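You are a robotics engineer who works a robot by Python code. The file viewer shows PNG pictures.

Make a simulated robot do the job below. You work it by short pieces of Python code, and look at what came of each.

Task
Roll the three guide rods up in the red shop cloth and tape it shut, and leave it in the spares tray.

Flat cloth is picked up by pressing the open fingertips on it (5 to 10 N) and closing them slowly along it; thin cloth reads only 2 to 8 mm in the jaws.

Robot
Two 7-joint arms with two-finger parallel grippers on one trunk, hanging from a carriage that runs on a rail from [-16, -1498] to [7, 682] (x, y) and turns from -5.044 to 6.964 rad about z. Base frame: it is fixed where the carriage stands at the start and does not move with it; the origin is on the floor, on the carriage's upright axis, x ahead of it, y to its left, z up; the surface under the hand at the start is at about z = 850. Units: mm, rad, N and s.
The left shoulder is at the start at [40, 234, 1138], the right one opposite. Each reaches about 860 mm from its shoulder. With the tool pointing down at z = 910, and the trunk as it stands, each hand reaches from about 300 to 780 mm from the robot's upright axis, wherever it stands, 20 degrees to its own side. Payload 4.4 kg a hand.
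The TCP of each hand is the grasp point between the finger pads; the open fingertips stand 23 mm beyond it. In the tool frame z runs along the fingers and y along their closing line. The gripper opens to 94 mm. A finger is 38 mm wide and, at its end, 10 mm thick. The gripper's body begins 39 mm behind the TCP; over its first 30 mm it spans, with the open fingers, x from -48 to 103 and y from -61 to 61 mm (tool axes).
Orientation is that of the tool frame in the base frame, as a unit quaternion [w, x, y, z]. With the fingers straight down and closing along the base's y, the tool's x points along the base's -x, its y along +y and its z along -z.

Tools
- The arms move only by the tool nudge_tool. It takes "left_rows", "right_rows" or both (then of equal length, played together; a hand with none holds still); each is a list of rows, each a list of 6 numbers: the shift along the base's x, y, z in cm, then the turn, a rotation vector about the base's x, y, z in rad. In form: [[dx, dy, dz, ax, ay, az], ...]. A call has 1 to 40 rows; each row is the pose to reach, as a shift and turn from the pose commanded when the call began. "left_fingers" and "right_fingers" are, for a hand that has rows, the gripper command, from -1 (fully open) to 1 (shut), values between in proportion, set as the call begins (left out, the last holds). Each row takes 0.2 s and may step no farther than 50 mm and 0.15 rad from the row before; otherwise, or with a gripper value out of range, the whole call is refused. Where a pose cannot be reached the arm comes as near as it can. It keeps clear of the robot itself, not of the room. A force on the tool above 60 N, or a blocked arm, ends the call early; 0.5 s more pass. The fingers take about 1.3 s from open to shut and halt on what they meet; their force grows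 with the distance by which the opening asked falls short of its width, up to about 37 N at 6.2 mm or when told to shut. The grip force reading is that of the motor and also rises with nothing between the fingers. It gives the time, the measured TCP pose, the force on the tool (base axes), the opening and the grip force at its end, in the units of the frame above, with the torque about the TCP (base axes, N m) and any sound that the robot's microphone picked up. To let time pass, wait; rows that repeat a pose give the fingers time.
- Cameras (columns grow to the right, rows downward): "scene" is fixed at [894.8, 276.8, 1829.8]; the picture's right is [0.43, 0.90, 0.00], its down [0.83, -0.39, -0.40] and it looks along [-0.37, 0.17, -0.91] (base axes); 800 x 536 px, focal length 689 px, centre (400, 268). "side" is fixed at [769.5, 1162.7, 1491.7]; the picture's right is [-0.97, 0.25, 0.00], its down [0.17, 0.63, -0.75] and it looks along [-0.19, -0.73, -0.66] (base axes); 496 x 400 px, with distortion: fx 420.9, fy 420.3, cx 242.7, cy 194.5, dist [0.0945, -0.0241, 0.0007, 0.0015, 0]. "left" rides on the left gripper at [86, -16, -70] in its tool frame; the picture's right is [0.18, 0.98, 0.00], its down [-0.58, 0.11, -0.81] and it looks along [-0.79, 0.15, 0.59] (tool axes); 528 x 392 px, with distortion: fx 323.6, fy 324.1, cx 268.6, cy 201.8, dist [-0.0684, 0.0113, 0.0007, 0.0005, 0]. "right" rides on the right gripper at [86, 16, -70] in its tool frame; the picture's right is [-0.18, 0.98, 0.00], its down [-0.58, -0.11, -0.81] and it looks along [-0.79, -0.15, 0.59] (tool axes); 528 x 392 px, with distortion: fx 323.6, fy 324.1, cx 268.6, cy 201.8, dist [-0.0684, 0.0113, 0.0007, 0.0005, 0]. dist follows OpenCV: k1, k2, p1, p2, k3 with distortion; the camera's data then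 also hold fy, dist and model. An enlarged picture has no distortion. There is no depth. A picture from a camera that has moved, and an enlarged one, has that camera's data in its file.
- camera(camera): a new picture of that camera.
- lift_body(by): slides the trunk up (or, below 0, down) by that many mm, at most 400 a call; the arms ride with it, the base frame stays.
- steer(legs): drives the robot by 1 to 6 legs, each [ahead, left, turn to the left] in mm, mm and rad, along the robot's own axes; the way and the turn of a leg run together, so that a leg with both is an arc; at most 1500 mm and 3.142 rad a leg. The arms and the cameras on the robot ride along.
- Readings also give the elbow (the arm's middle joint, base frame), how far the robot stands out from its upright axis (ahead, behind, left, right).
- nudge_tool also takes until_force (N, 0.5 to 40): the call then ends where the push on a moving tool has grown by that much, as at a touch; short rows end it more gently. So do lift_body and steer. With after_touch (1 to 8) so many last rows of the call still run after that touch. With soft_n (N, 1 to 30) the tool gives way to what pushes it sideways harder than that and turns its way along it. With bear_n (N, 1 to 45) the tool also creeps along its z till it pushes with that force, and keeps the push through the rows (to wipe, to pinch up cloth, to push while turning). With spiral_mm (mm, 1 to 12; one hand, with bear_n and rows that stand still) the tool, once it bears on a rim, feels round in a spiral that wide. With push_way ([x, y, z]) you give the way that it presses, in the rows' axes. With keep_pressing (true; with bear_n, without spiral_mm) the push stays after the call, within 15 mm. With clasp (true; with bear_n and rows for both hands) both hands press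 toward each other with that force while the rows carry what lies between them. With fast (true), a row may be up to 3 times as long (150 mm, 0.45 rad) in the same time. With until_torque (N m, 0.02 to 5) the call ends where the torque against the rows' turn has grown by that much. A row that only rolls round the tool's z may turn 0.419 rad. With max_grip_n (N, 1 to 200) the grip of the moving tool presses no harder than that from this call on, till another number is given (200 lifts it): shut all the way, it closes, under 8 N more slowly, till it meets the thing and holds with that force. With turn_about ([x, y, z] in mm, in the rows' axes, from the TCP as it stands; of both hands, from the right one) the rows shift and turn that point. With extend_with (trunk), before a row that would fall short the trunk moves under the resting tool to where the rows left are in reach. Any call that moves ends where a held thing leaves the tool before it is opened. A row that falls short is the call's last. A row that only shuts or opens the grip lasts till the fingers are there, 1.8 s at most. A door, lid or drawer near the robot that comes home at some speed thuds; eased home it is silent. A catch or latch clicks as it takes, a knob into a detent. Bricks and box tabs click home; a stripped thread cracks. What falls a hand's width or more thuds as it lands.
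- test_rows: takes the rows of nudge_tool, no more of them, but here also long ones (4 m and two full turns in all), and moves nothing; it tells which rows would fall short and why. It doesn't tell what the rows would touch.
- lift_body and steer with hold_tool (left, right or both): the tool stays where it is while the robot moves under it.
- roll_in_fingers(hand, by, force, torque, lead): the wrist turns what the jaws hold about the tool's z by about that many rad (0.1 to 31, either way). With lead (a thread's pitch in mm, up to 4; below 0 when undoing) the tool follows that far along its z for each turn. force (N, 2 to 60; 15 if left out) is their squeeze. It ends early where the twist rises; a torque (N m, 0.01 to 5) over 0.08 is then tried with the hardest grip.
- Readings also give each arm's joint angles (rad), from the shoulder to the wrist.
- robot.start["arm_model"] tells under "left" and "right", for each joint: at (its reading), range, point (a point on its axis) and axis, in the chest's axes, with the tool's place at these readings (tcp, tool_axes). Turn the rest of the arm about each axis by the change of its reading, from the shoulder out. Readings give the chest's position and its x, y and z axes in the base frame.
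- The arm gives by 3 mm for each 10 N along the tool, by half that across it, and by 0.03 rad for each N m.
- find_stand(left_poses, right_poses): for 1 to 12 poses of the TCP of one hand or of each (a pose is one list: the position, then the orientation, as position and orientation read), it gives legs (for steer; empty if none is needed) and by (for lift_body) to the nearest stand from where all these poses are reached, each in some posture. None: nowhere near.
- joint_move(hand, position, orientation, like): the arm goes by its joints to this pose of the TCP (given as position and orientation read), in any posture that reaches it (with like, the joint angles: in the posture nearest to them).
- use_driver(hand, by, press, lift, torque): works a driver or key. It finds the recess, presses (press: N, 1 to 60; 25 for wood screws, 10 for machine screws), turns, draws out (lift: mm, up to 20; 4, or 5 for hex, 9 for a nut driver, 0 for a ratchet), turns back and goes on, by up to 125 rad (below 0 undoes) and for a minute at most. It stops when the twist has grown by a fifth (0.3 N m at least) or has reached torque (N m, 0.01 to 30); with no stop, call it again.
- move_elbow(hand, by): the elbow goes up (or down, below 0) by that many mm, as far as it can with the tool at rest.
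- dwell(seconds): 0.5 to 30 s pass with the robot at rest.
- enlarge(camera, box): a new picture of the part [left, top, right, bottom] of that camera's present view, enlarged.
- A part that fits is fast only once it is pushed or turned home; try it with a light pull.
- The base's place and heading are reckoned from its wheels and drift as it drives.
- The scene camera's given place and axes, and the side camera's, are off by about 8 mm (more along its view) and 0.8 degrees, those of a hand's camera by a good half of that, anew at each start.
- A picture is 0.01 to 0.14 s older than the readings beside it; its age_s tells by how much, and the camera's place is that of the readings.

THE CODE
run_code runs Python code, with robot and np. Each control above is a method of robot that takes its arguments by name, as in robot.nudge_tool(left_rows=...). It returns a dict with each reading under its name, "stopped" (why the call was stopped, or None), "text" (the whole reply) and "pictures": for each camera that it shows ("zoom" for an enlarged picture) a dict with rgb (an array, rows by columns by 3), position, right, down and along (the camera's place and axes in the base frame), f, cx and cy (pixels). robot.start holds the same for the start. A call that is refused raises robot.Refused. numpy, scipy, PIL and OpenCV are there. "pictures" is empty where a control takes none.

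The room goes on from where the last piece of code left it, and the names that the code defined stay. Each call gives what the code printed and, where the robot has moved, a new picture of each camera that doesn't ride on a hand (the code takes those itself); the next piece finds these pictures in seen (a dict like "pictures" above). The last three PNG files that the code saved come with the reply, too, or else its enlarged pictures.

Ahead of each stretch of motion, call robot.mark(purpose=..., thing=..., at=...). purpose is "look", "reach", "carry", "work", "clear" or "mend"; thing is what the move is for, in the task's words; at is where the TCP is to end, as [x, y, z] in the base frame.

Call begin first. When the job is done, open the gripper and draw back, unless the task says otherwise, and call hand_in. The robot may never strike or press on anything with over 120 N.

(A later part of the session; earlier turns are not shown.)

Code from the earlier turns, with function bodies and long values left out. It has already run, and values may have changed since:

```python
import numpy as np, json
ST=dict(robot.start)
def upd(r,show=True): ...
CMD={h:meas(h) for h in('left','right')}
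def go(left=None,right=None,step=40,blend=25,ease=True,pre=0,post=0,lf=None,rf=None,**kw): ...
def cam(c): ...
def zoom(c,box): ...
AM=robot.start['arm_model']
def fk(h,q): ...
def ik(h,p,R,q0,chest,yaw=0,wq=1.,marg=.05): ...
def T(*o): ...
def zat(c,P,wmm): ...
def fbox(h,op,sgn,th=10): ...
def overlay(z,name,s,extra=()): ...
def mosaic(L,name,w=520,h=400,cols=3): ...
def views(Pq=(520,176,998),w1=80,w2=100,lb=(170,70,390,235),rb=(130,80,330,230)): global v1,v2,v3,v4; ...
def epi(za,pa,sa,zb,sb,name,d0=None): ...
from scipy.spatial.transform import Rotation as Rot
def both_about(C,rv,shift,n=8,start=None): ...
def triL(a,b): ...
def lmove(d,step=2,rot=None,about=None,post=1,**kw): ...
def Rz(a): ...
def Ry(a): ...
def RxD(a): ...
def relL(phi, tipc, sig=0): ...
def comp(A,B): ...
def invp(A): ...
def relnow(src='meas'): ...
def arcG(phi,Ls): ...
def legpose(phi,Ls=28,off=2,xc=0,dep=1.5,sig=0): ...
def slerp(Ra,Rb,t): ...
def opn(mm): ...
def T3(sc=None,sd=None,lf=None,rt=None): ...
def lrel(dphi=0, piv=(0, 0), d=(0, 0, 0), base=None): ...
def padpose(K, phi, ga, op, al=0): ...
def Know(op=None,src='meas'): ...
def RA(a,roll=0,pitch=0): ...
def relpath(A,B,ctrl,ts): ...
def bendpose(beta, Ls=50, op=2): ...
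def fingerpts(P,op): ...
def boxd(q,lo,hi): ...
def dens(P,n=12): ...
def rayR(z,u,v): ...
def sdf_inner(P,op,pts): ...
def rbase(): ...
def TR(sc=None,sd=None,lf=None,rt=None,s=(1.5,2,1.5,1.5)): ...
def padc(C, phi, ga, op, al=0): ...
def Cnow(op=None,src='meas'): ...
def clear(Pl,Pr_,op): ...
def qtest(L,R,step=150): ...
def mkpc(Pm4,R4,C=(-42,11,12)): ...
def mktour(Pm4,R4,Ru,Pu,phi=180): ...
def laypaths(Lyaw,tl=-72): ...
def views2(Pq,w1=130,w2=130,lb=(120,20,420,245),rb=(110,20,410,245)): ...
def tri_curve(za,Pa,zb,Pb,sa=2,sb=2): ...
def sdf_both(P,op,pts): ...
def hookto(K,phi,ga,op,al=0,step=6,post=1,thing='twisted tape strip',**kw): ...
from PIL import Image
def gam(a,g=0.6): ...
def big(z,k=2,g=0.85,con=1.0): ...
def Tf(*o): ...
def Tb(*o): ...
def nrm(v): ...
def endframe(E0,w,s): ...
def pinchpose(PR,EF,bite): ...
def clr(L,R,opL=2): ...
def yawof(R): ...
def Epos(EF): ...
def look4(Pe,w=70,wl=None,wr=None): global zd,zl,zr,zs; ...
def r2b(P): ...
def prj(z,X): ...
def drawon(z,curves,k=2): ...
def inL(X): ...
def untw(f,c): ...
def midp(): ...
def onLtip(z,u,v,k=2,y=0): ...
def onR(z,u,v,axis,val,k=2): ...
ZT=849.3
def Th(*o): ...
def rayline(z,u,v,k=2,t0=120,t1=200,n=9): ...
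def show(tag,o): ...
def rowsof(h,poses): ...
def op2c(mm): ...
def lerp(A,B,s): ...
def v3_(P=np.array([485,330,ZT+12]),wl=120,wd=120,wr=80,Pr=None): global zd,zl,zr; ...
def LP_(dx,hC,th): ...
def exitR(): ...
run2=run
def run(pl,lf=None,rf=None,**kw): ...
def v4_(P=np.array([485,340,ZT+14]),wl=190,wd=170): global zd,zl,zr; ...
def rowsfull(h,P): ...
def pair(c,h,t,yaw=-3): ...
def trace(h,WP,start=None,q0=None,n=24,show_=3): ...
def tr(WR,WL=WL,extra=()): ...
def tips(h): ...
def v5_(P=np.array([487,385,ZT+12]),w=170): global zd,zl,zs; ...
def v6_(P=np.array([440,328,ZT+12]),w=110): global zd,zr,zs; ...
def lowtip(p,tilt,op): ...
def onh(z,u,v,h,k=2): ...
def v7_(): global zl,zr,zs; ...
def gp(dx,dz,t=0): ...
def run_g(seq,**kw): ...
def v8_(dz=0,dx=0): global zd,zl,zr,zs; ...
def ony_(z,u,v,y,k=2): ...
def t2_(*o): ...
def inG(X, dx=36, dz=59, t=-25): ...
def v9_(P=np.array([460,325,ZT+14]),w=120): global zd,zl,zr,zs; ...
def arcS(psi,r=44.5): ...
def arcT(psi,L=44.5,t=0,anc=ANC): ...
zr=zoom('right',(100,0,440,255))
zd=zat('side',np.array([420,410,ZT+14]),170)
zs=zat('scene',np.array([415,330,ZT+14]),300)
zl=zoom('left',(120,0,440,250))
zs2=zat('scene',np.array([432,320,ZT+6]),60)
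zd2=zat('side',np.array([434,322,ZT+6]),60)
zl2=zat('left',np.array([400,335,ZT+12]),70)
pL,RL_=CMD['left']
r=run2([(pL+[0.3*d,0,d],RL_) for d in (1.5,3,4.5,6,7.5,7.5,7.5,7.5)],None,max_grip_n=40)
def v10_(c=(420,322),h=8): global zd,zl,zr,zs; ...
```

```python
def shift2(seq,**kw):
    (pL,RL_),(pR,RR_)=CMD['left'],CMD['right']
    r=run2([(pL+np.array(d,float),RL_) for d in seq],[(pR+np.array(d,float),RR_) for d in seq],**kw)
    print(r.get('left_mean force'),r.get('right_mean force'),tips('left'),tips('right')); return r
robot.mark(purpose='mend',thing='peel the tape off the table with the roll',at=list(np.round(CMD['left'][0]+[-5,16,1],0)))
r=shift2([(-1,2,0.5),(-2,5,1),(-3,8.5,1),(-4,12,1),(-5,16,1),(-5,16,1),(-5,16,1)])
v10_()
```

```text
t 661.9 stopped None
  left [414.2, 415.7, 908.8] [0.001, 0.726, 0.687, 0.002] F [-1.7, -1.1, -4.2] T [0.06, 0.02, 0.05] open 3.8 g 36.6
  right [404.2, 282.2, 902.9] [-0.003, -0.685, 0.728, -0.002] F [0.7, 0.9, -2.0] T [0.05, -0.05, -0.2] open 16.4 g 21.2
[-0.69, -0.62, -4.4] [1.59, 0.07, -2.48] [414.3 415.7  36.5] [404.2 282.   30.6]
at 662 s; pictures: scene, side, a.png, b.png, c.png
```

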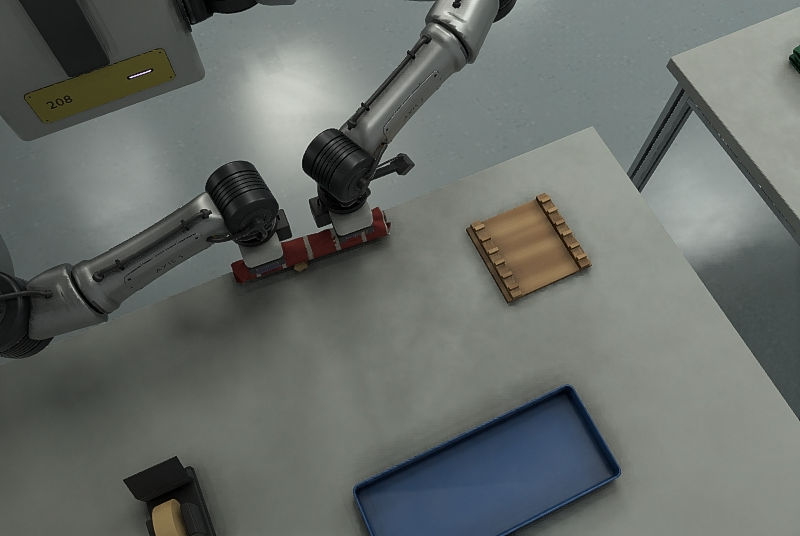

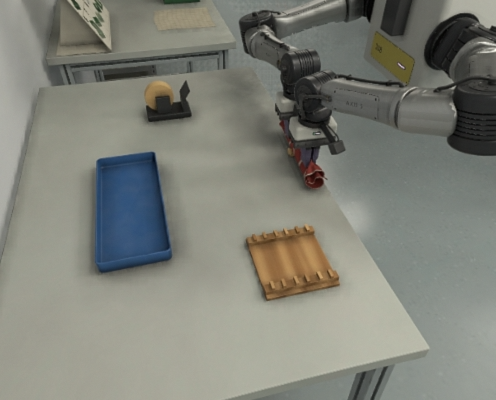

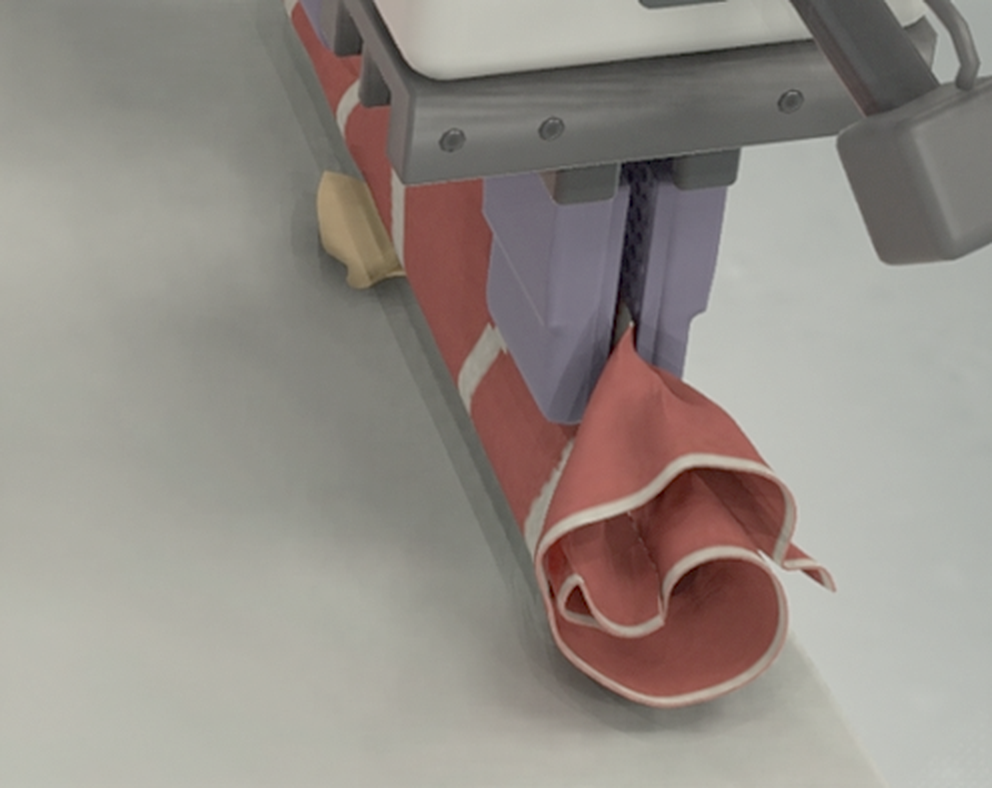

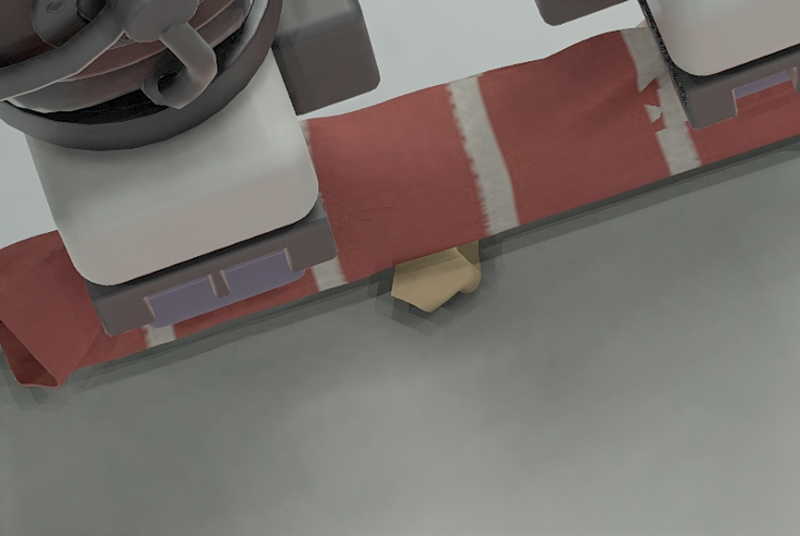

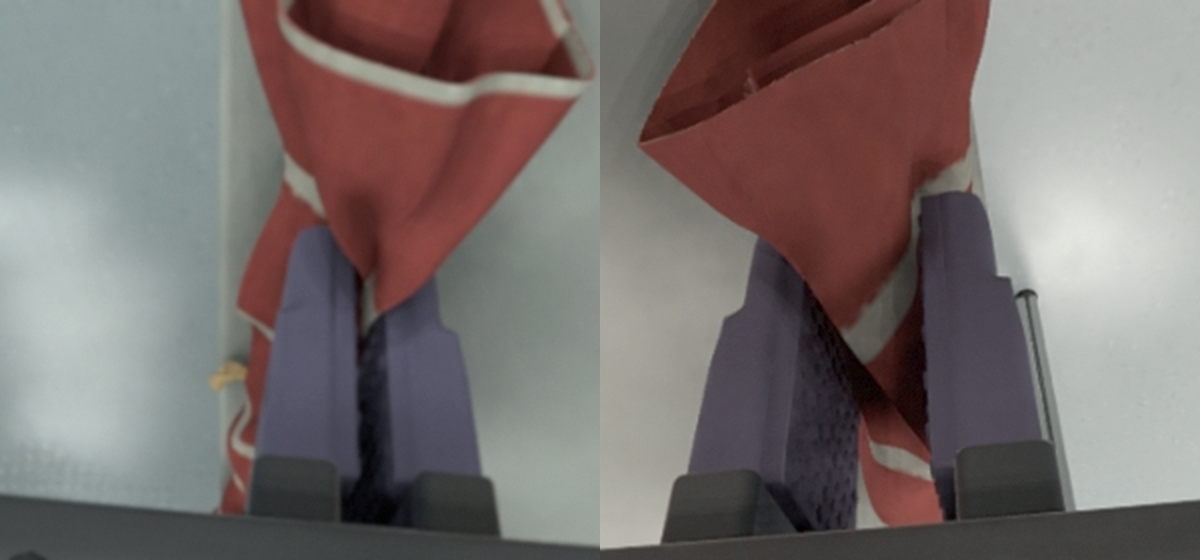

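```python
P=np.array([428,328,ZT+6])
zs2=zat('scene',P,60); zd2=zat('side',P,60)
old=np.array([[419.8,327.3,1.5],[428.8,305.5,1.5]])+[0,0,ZT]
Image.fromarray(drawon(zs2,[(old,(0,255,0))],1)).save('a.png'); Image.fromarray(gam(drawon(zd2,[(old,(0,255,0))],2),0.6)).save('b.png')
zr2=zat('right',P,70); big(zr2,2,0.6).save('c.png')
```

```text
at 662 s; pictures: a.png, b.png, c.png
```

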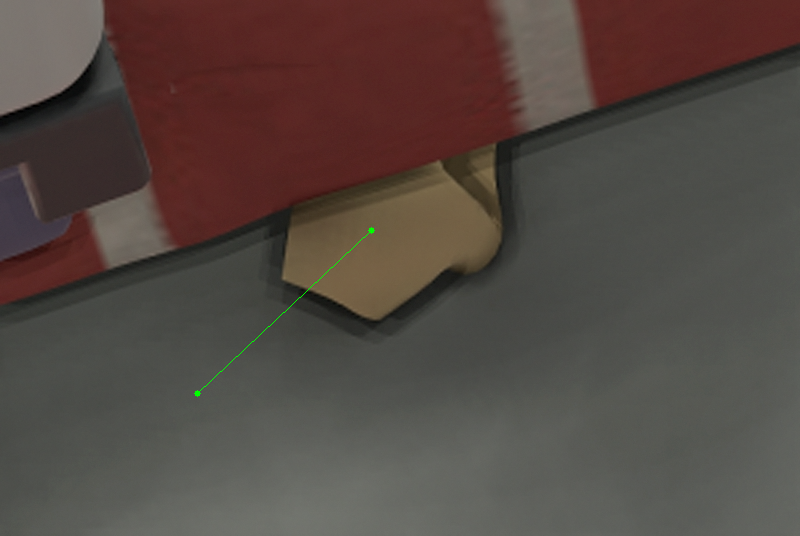

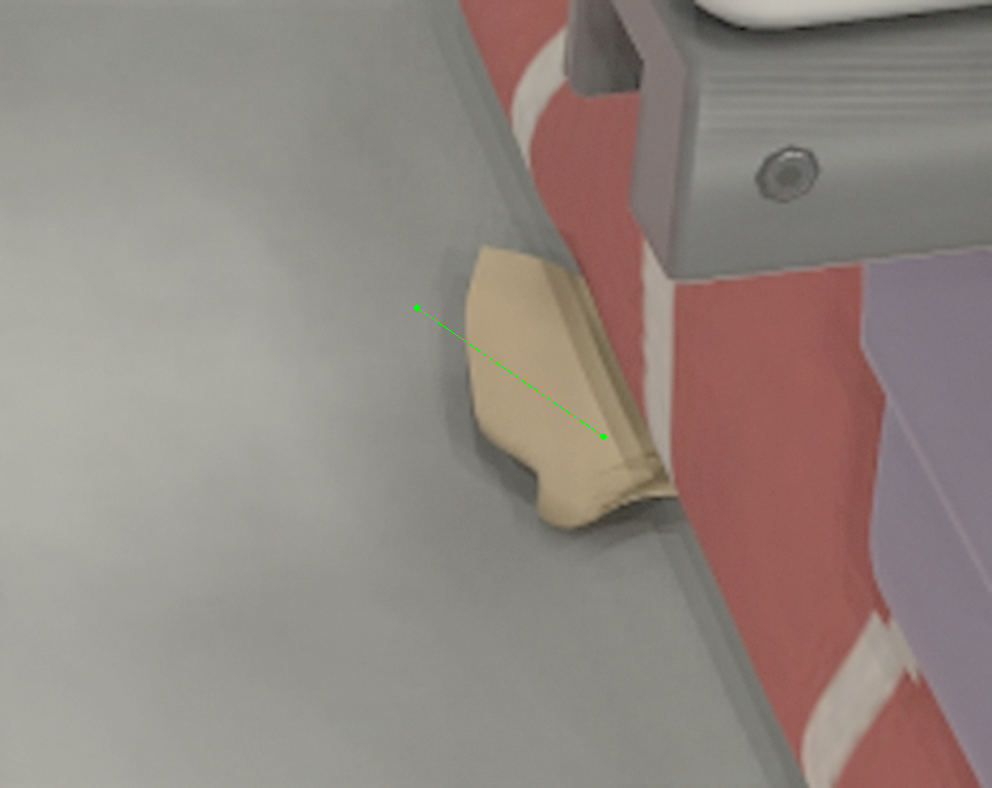

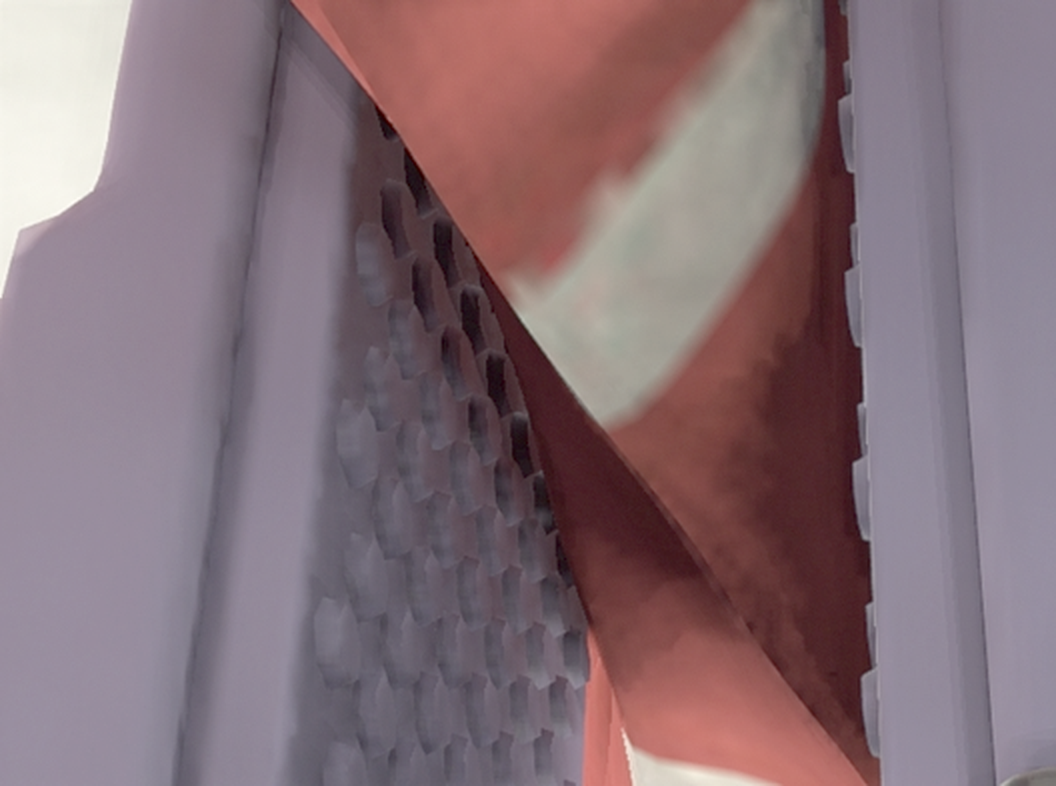

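```python
r=shift2([(0,3,0.5),(0,7,1),(0.5,11,2),(1,15,3),(2,19,4),(3,22,5),(3,22,5),(3,22,5)])
v10_((420,355))
```

```text
t 663.7 stopped None
  left [417.6, 438.2, 914.6] [0.002, 0.726, 0.688, 0.001] F [-1.5, -1.1, -4.5] T [-0.01, 0.02, 0.03] open 3.5 g 36.6
  right [406.2, 303.6, 909.4] [-0.002, -0.685, 0.729, -0.003] F [2.9, 1.8, -2.4] T [0.08, -0.02, -0.17] open 16.4 g 21.6
[-1.65, -2.42, -4.42] [1.29, 2.23, -3.15] [417.7 438.2  42.3] [406.2 303.4  37.1]
at 664 s; pictures: scene, side, a.png, b.png, c.png
```

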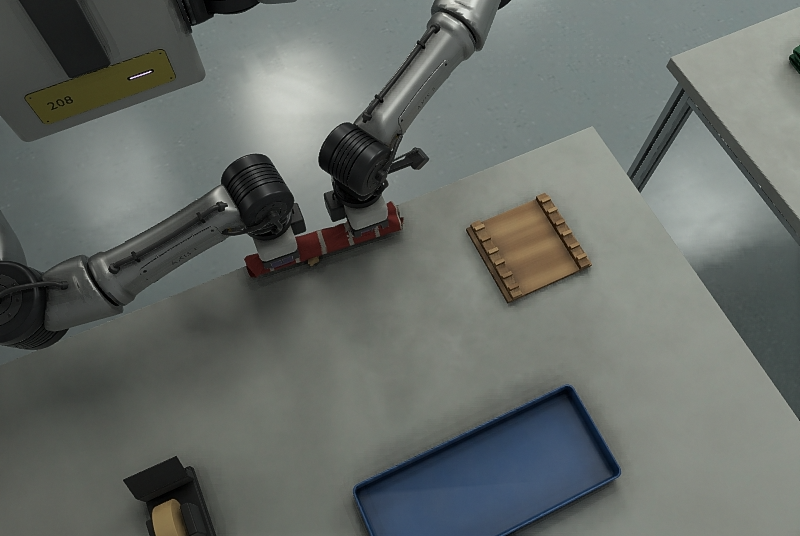

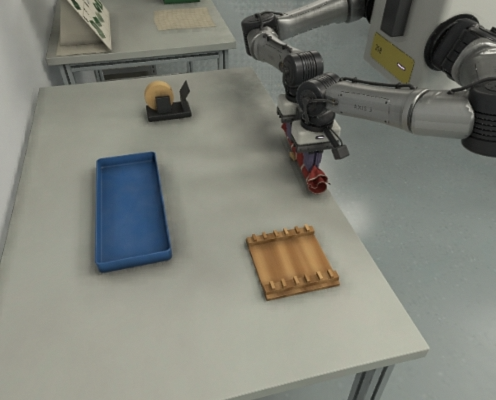

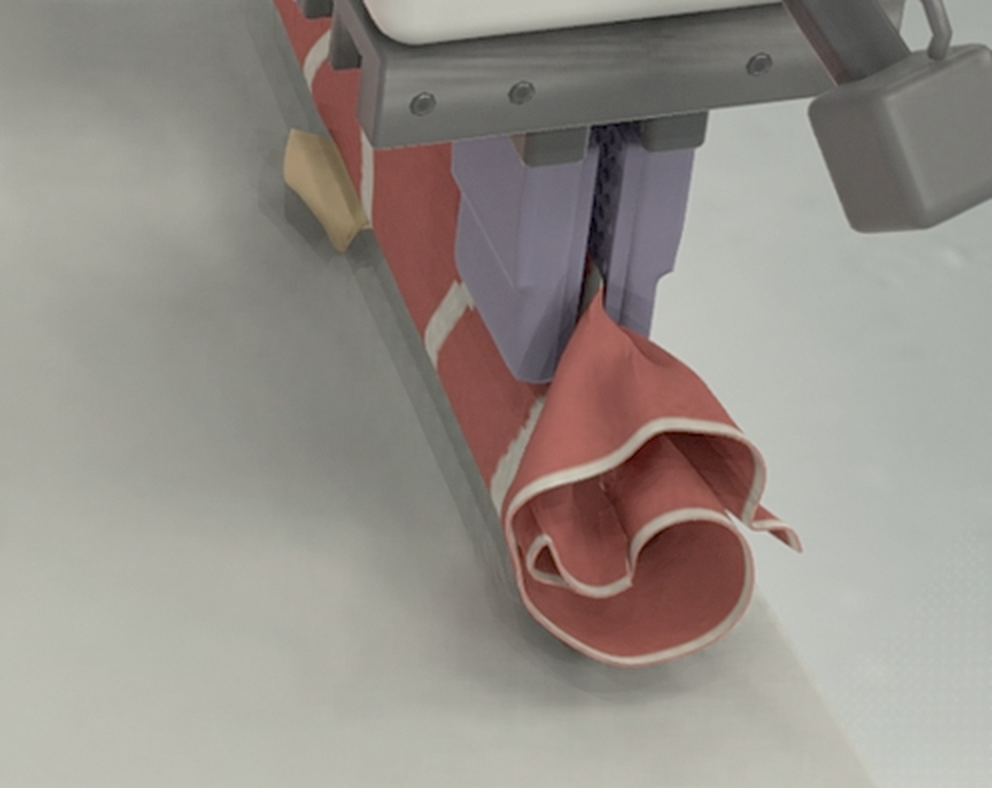

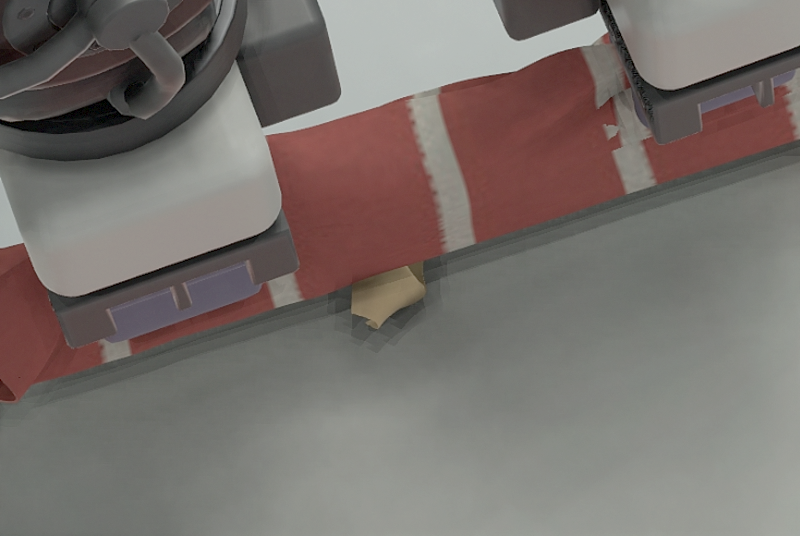

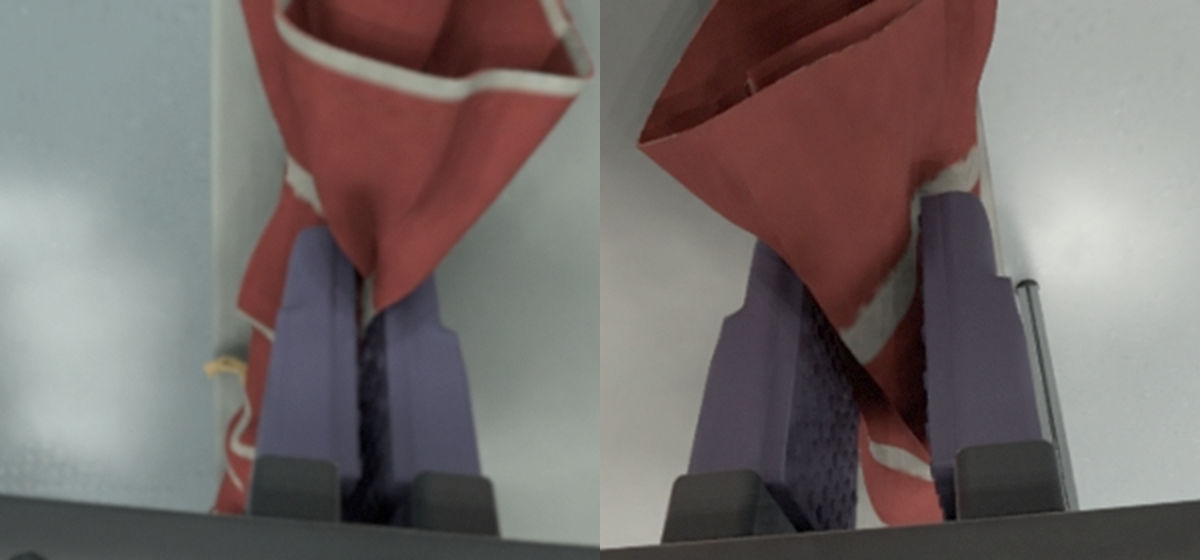

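```python
def tipP(P): return P[0]+P[1].apply([0,0,23])
# reference: pose of both hands as commanded now, with the roll 7 mm above its rest height
H0={h:CMD[h] for h in('left','right')}
tl,tr_=tipP(H0['left']),tipP(H0['right'])
AX=(tl-tr_)*[1,1,0]; AX/=np.linalg.norm(AX); FW=np.cross(AX,[0,0,1]); MID=(tl+tr_)/2
print(tl-[0,0,ZT],tr_-[0,0,ZT],np.degrees(np.arctan2(AX[0],AX[1])),FW)
REST=-12.5   # lowering from the present height to rest on one layer of tape (to be felt)
RE=11.0
def rollpose(x,y,th,dz=0,rest=None):
    # roll centre at (x,y) when upright; th<0 rolls back on the rear rod, th>0 forward on the front rod
    rest=REST if rest is None else rest
    sh=np.array([x-MID[0],y-MID[1],rest+dz])
    piv=np.array([x,y,ZT+RE+dz])+FW*(7 if th>0 else -7)
    Rg=Rot.from_rotvec(AX*np.radians(th))
    return [(piv+FW*RE*np.radians(th)+Rg.apply(H0[h][0]+sh-piv),Rg*H0[h][1]) for h in('left','right')]
def tst(PP):
    return robot.test_rows(left_rows=rowsof('left',[p[0] for p in PP]),right_rows=rowsof('right',[p[1] for p in PP]))['text'][:330]
for y in (370,330,290):
    print(y,'back',tst([rollpose(457,y,t) for t in (0,-20,-40,-50,-60,-70,-75,-80)]))
    print(y,'fwd ',tst([rollpose(457,y,t) for t in (0,15,25,35,45,55)]))
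print({k:ST[k] for k in ST if 'joint a' in k or 'elbow' in k or 'chest p' in k})
```

```text
[417.59 437.77  43.23] [407.29 305.17  35.57] 4.442818836977971 [ 1.   -0.08  0.  ]
370 back left hand would fall short: row 4, 5, 6, 7, 8 (row 4: joint 4 at its end (1 is at the shoulder); short by 4.0 mm and 0.052 rad; the last pose is in reach with the trunk moved by 50.0 mm; with extend_with the robot looks for a place from which the rows are in reach)
370 fwd  every row is in reach
330 back left hand would fall short: row 4, 5, 6, 7, 8 (row 4: joint 4 at its end (1 is at the shoulder); short by 6.0 mm and 0.087 rad; the last pose is in reach with the trunk moved by 50.0 mm; with extend_with the robot looks for a place from which the rows are in reach)
330 fwd  every row is in reach
290 back left hand would fall short: row 4, 5, 6, 7, 8 (row 4: joint 4 at its end (1 is at the shoulder); short by 5.0 mm and 0.087 rad; the last pose is in reach with the trunk moved by 50.0 mm; with extend_with the robot looks for a place from which the rows are in reach)
290 fwd  every row is in reach
{'left_joint angles': [1.92, 1.042, -2.033, 2.194, 1.62, -1.342, -0.52], 'left_elbow': [244.3, 709.2, 1147.0], 'right_joint angles': [1.405, -0.056, -1.45, 1.642, 1.412, -1.717, 0.168], 'right_elbow': [408.6, -23.7, 1029.9], 'chest position': [0.8, 162.8, 1088.1]}
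at 664 s; pictures: scene, side
```

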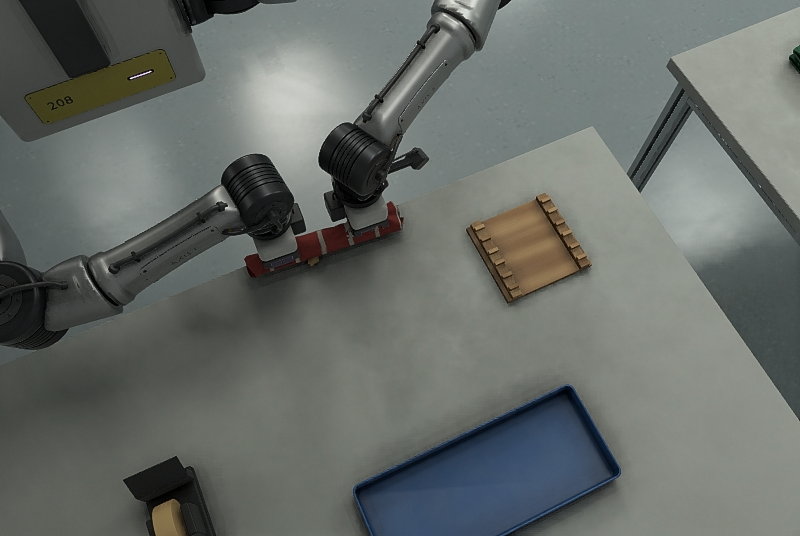

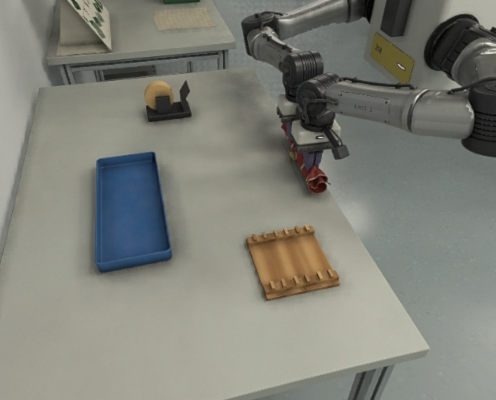

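```python
def marg(h,q):
    lo,hi=np.array(AM[h]['range']).T; m=np.minimum(q-lo,hi-q); return round(float(m.min()),2),int(m.argmin())+1
def chain(PP,ch):
    out=[]
    for i,h in enumerate(('left','right')):
        q=np.array(ST[h+'_joint angles'],float)
        for s in np.linspace(0.25,1,4): q,e=ik(h,CMD[h][0],CMD[h][1],q,chest0+(ch-chest0)*s)
        worst=(9,0);em=0
        for P in PP:
            q,e=ik(h,P[i][0],P[i][1],q,ch,marg=0.02); worst=min(worst,marg(h,q)); em=max(em,e)
        out.append((worst,round(em,1),np.round(fk(h,q)[2][3]+ch).tolist()))
    return out
chest0=np.array(ST['chest position'])
def traypose(x,y,t,dz=0):
    sh=np.array([x-MID[0],y-MID[1],REST+3+dz]); piv=MID+sh; Rg=Rot.from_rotvec(AX*np.radians(t)); Y=Rz(4.4)
    return [(piv+(Y*Rg).apply(H0[h][0]+sh-piv),Y*Rg*H0[h][1]) for h in('left','right')]
for cy in (163,280,370,420):
  for cz in (1088,1140,1190):
    ch=np.array([0.8,cy,cz])
    print(cy,cz,'back',chain([rollpose(457,370,t) for t in (0,-25,-50,-65,-75)],ch))
    print('        fwd',chain([rollpose(457,370,t) for t in (0,25,50)],ch),'tray',[o[:2] for o in chain([traypose(x,420,t) for x,t in ((560,-10),(680,-25),(810,-40))],ch)])
```

```text
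163 1088 back [((0.02, 4), np.float64(22.0), [207.0, 734.0, 1077.0]), ((0.02, 6), np.float64(0.0), [382.0, 87.0, 1098.0])]
        fwd [((0.04, 6), np.float64(0.0), [366.0, 584.0, 1104.0]), ((0.02, 6), np.float64(0.0), [386.0, 59.0, 1019.0])] tray [((0.55, 3), np.float64(0.0)), ((0.02, 2), np.float64(77.2))]
163 1140 back [((0.04, 4), np.float64(0.0), [183.0, 738.0, 1069.0]), ((0.02, 6), np.float64(0.0), [380.0, 85.0, 1097.0])]
        fwd [((0.1, 6), np.float64(0.0), [371.0, 576.0, 1126.0]), ((0.02, 6), np.float64(0.0), [372.0, 79.0, 1045.0])] tray [((0.52, 3), np.float64(0.0)), ((0.02, 2), np.float64(83.3))]
163 1190 back [((0.14, 4), np.float64(0.0), [192.0, 727.0, 1091.0]), ((0.02, 6), np.float64(0.0), [372.0, 69.0, 1080.0])]
        fwd [((0.15, 6), np.float64(0.0), [375.0, 564.0, 1145.0]), ((0.02, 2), np.float64(5.9), [359.0, 97.0, 1081.0])] tray [((0.49, 3), np.float64(0.0)), ((0.02, 2), np.float64(92.0))]
280 1088 back [((0.02, 4), np.float64(20.4), [380.0, 674.0, 1112.0]), ((0.02, 6), np.float64(0.0), [399.0, 144.0, 1143.0])]
        fwd [((0.08, 6), np.float64(0.0), [397.0, 634.0, 1087.0]), ((0.02, 6), np.float64(0.0), [405.0, 41.0, 995.0])] tray [((0.58, 3), np.float64(0.0)), ((0.05, 2), np.float64(20.8))]
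280 1140 back [((0.05, 4), np.float64(0.0), [321.0, 746.0, 1045.0]), ((0.02, 6), np.float64(0.0), [401.0, 154.0, 1150.0])]
        fwd [((0.12, 6), np.float64(0.0), [398.0, 626.0, 1107.0]), ((0.02, 6), np.float64(0.0), [395.0, 51.0, 1014.0])] tray [((0.55, 3), np.float64(0.0)), ((0.05, 2), np.float64(27.5))]
280 1190 back [((0.14, 4), np.float64(0.0), [311.0, 741.0, 1060.0]), ((0.02, 6), np.float64(0.0), [399.0, 152.0, 1149.0])]
        fwd [((0.15, 6), np.float64(0.0), [397.0, 614.0, 1124.0]), ((0.05, 6), np.float64(0.0), [386.0, 64.0, 1041.0])] tray [((0.53, 3), np.float64(0.0)), ((0.06, 2), np.float64(37.1))]
370 1088 back [((0.04, 6), np.float64(0.0), [405.0, 694.0, 1073.0]), ((0.02, 6), np.float64(0.0), [406.0, 182.0, 1164.0])]
        fwd [((0.08, 6), np.float64(0.0), [413.0, 656.0, 1070.0]), ((0.02, 6), np.float64(0.0), [397.0, 49.0, 1004.0])] tray [((0.58, 3), np.float64(0.0)), ((0.33, 2), np.float64(0.0))]
370 1140 back [((0.06, 6), np.float64(0.0), [399.0, 698.0, 1074.0]), ((0.02, 6), np.float64(0.0), [331.0, 7.0, 938.0])]
        fwd [((0.11, 6), np.float64(0.0), [411.0, 647.0, 1089.0]), ((0.02, 6), np.float64(0.0), [388.0, 58.0, 1020.0])] tray [((0.56, 3), np.float64(0.0)), ((0.26, 2), np.float64(0.0))]
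370 1190 back [((0.11, 6), np.float64(0.0), [386.0, 702.0, 1078.0]), ((0.02, 6), np.float64(0.0), [349.0, 25.0, 1006.0])]
        fwd [((0.13, 6), np.float64(0.0), [406.0, 634.0, 1107.0]), ((0.05, 6), np.float64(0.0), [381.0, 69.0, 1045.0])] tray [((0.53, 2), np.float64(0.0)), ((0.15, 4), np.float64(6.2))]
420 1088 back [((0.02, 6), np.float64(0.0), [416.0, 669.0, 1097.0]), ((0.02, 6), np.float64(0.0), [325.0, 5.0, 921.0])]
        fwd [((0.06, 6), np.float64(0.0), [415.0, 661.0, 1060.0]), ((0.02, 6), np.float64(0.0), [387.0, 59.0, 1015.0])] tray [((0.48, 2), np.float64(0.0)), ((0.42, 6), np.float64(0.0))]
420 1140 back [((0.03, 6), np.float64(0.0), [413.0, 673.0, 1094.0]), ((0.02, 6), np.float64(0.0), [346.0, 21.0, 995.0])]
        fwd [((0.09, 6), np.float64(0.0), [412.0, 652.0, 1079.0]), ((0.02, 6), np.float64(0.0), [380.0, 67.0, 1029.0])] tray [((0.45, 2), np.float64(0.0)), ((0.45, 2), np.float64(0.0))]
420 1190 back [((0.06, 6), np.float64(0.0), [403.0, 680.0, 1095.0]), ((0.09, 6), np.float64(0.0), [328.0, 20.0, 1012.0])]
        fwd [((0.11, 6), np.float64(0.0), [405.0, 637.0, 1098.0]), ((0.04, 6), np.float64(0.0), [374.0, 79.0, 1051.0])] tray [((0.4, 2), np.float64(0.0)), ((0.37, 2), np.float64(0.0))]
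at 664 s; pictures: none, as the robot has not moved
```

```python
Pm=rollpose(440,340,0,dz=22); Pn=rollpose(497,215,0,dz=26)
robot.mark(purpose='carry',thing='the rolled cloth, clear of the table edge',at=list(np.round(Pn[0][0],0)))
r=go(left=[Pm[0],Pn[0]],right=[Pm[1],Pn[1]],step=14,blend=20)
print(tips('left'),tips('right'))
if r['stopped'] is None and ST['right_opening']>14 and ST['left_opening']>2:
    r=robot.lift_body(by=95,hold_tool='both'); upd(r); print(ST['chest position'],tips('left'),tips('right'))
v10_((497,215),20)
```

```text
t 667.2 stopped None
  left [502.5, 281.5, 928.4] [0.001, 0.727, 0.687, 0.002] F [-3.3, -0.7, -4.1] T [0.04, 0.03, 0.02] open 3.3 g 37.4
  right [489.4, 148.9, 922.6] [-0.002, -0.684, 0.73, -0.004] F [3.0, 0.7, -2.7] T [0.1, -0.06, -0.28] open 16.4 g 21.5
[502.6 281.5  56.1] [489.5 148.7  50.3]
t 669.3 stopped None
  left [501.7, 283.3, 927.3] [0.001, 0.727, 0.687, 0.002] F [-2.4, -0.8, -4.9] T [0.02, 0.02, 0.06] open 3.3 g 36.8
  right [489.6, 149.3, 922.5] [-0.002, -0.684, 0.73, -0.004] F [2.3, 1.3, -3.5] T [0.06, -0.07, -0.29] open 16.4 g 21.8
[1.7, 164.1, 1185.1] [501.8 283.3  55. ] [489.7 149.1  50.2]
at 669 s; pictures: scene, side, a.png, b.png, c.png
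```

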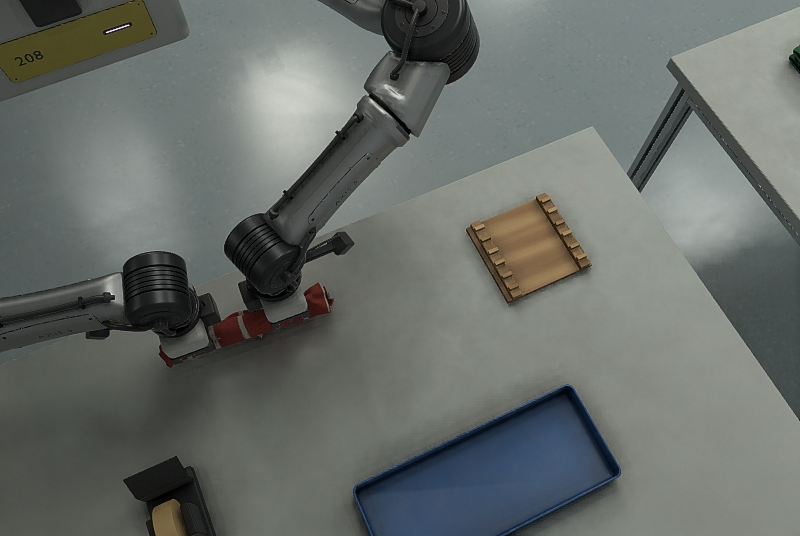

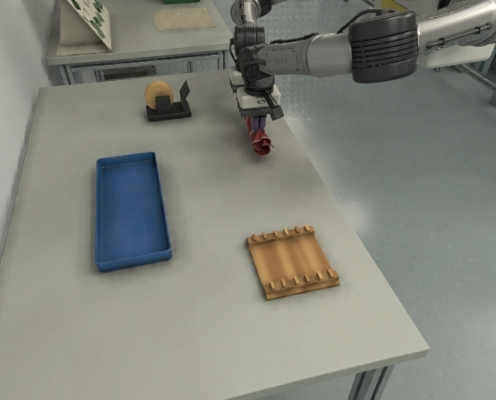

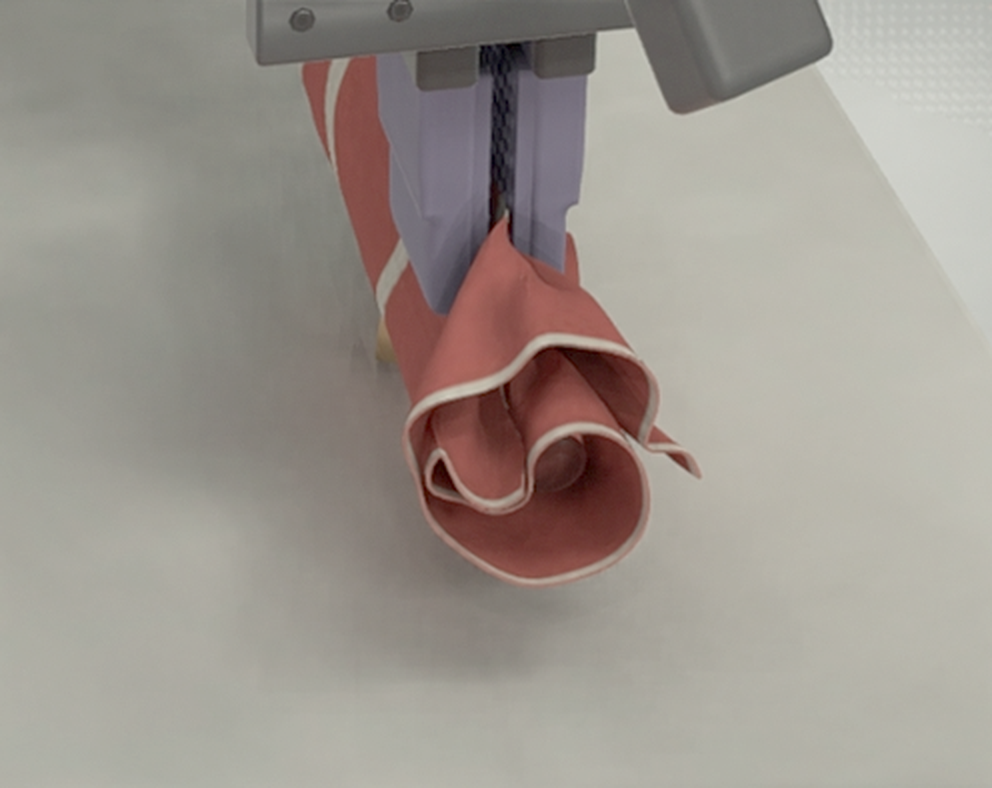

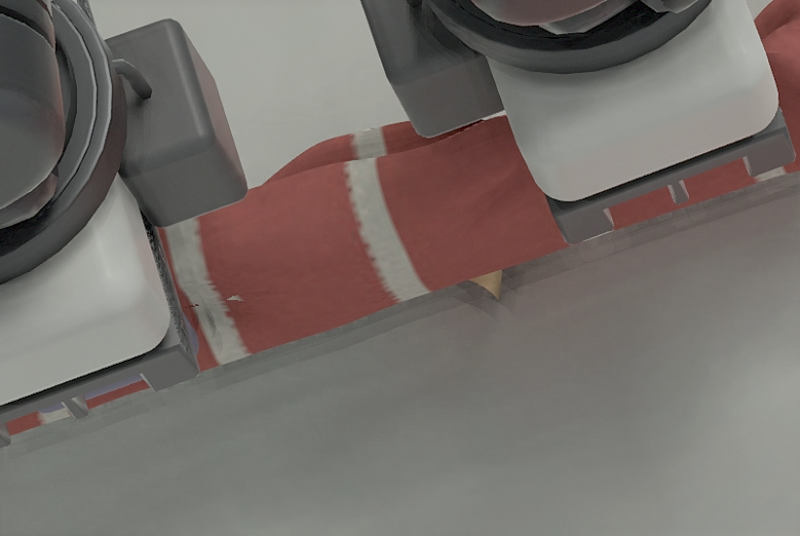

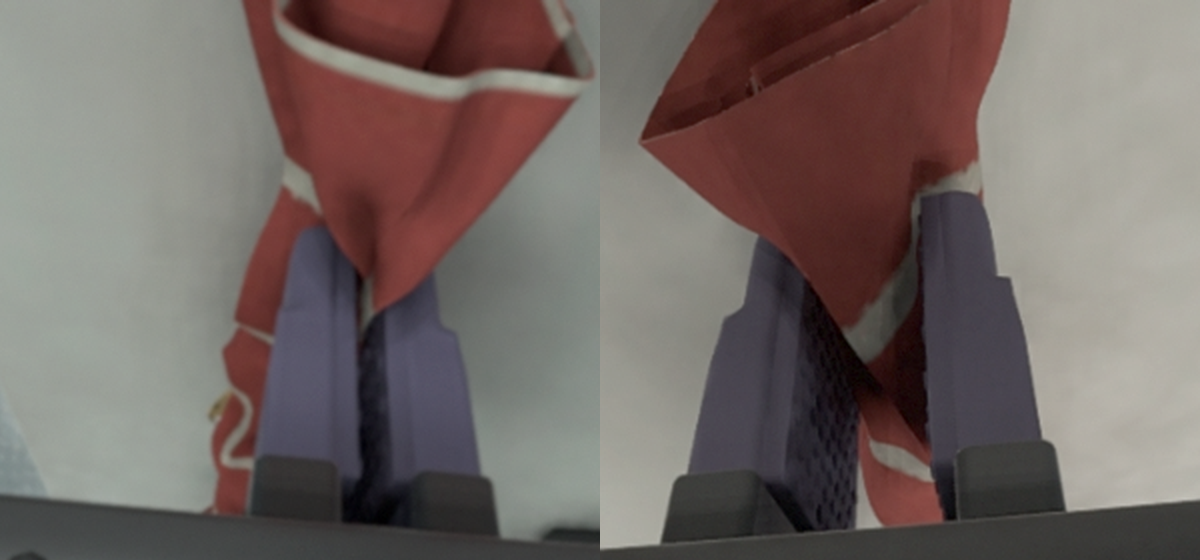

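```python
P=np.array([485,215,ZT+22])
zl=zat('left',P+[-10,0,0],80); zr=zat('right',P+[-10,0,0],90); zs=zat('scene',P+[10,10,-5],90); zd=zat('side',P+[5,15,-8],110)
big(zl,2,0.7).save('a.png'); big(zr,2,0.6).save('b.png')
Image.fromarray(np.hstack([np.array(big(zs,1,0.6)),np.pad(np.array(big(zd,1,0.6)),((0,536-zd['rgb'].shape[0]),(0,0),(0,0)))])).save('c.png')
```

```text
at 669 s; pictures: a.png, b.png, c.png
```

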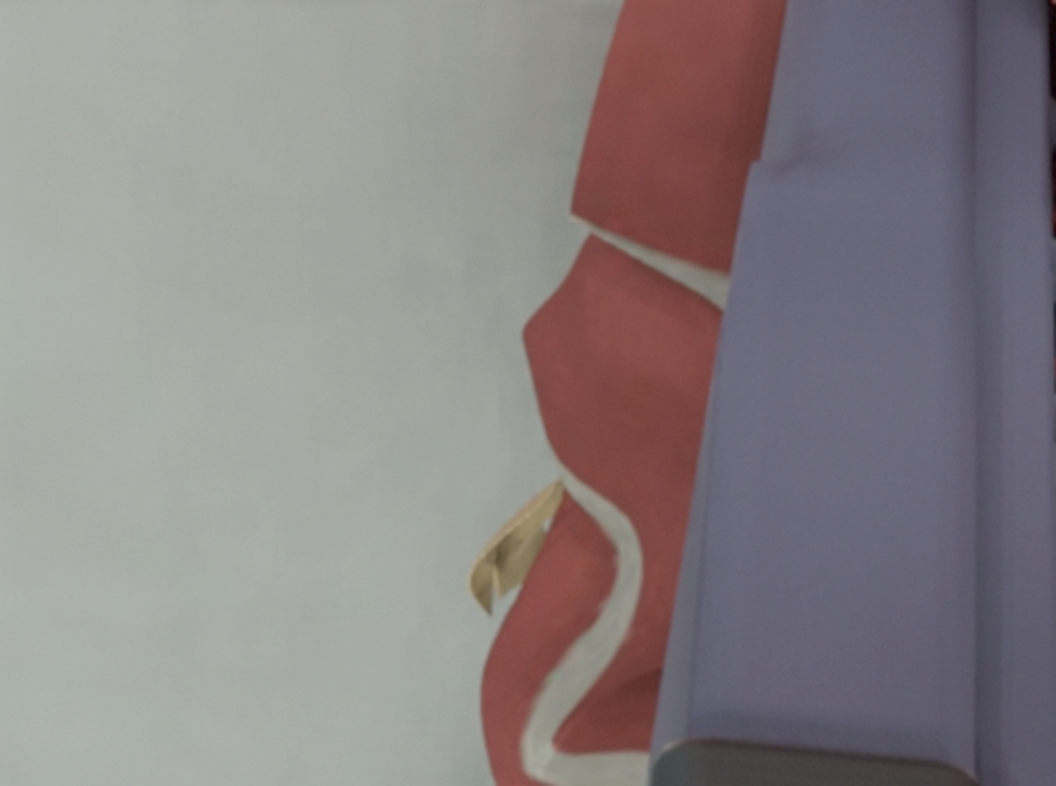

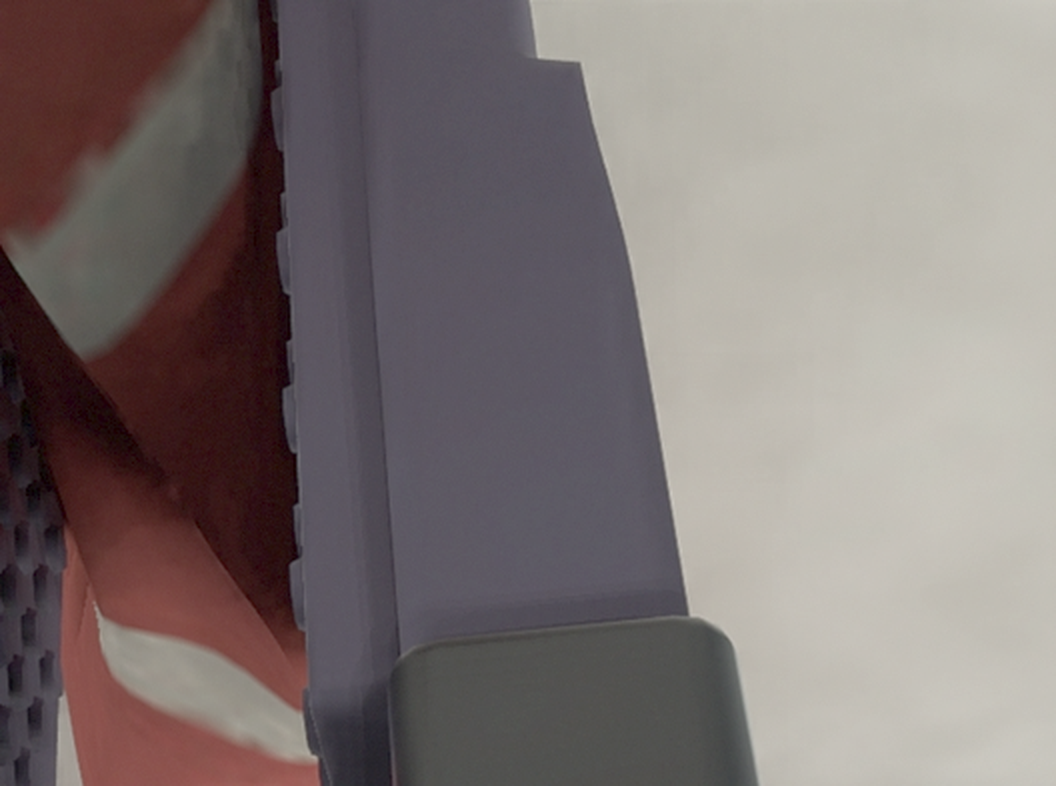

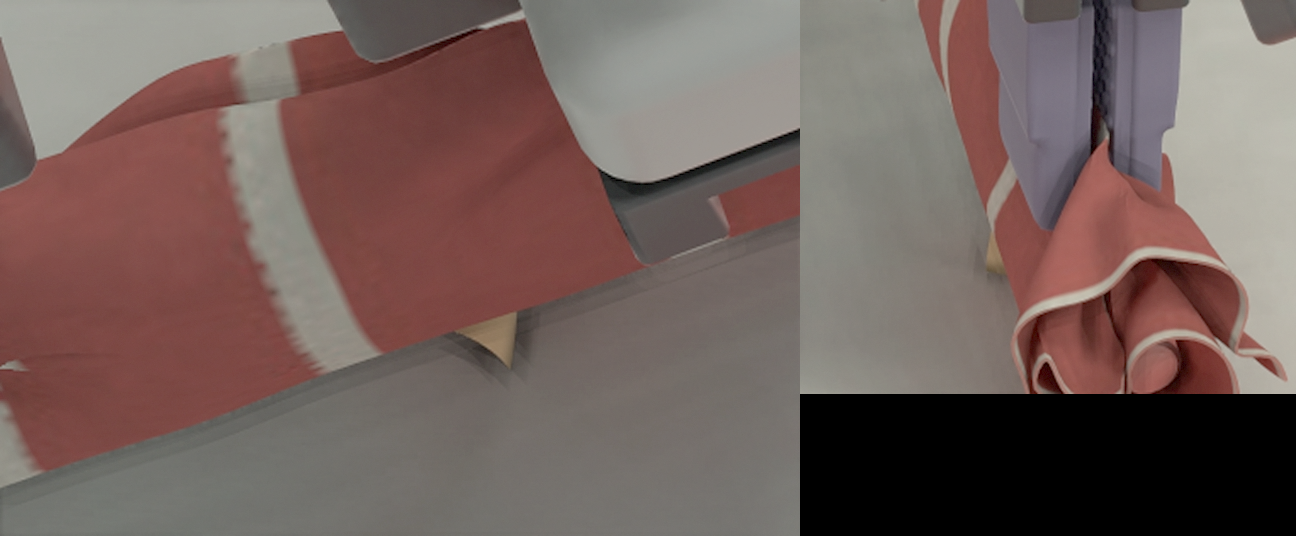

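```python
print('tip',t2_((zs,510,368,1),(zd,186,270,1)))
print('tip2',t2_((zs,510,368,1),(zd,204,277,1)))
for y in (205,215,225):
    print(y,'rear end',ony_(zl,490,612,y),ony_(zl,470,575,y),'flap edge',ony_(zl,560,475,y))
print(ony_(zl,525,330,245),ony_(zl,572,215,262))
zd2=zat('side',np.array([510,232,ZT+6]),45); big(zd2,2,0.5).save('a.png')
zs2=zat('scene',np.array([510,228,ZT+4]),45); big(zs2,1,0.5).save('b.png')
zr2=zoom('right',(130,60,330,210)); big(zr2,2,0.5).save('c.png')
```

```text
tip (array([506.1, 231.8,   1.2]), [0.2, 0.2])
tip2 (array([503.3, 231.6,  -2. ]), [1.2, 1.2])
205 rear end [472.5 205.   35.7] [470.6 205.   32.3] flap edge [476.6 205.   21.7]
215 rear end [473.5 215.   42.4] [471.7 215.   39.3] flap edge [477.3 215.   29.3]
225 rear end [474.5 225.   49.2] [472.8 225.   46.2] flap edge [478.1 225.   36.9]
[476.2 245.   40.5] [479.7 262.   45.9]
at 669 s; pictures: a.png, b.png, c.png
```

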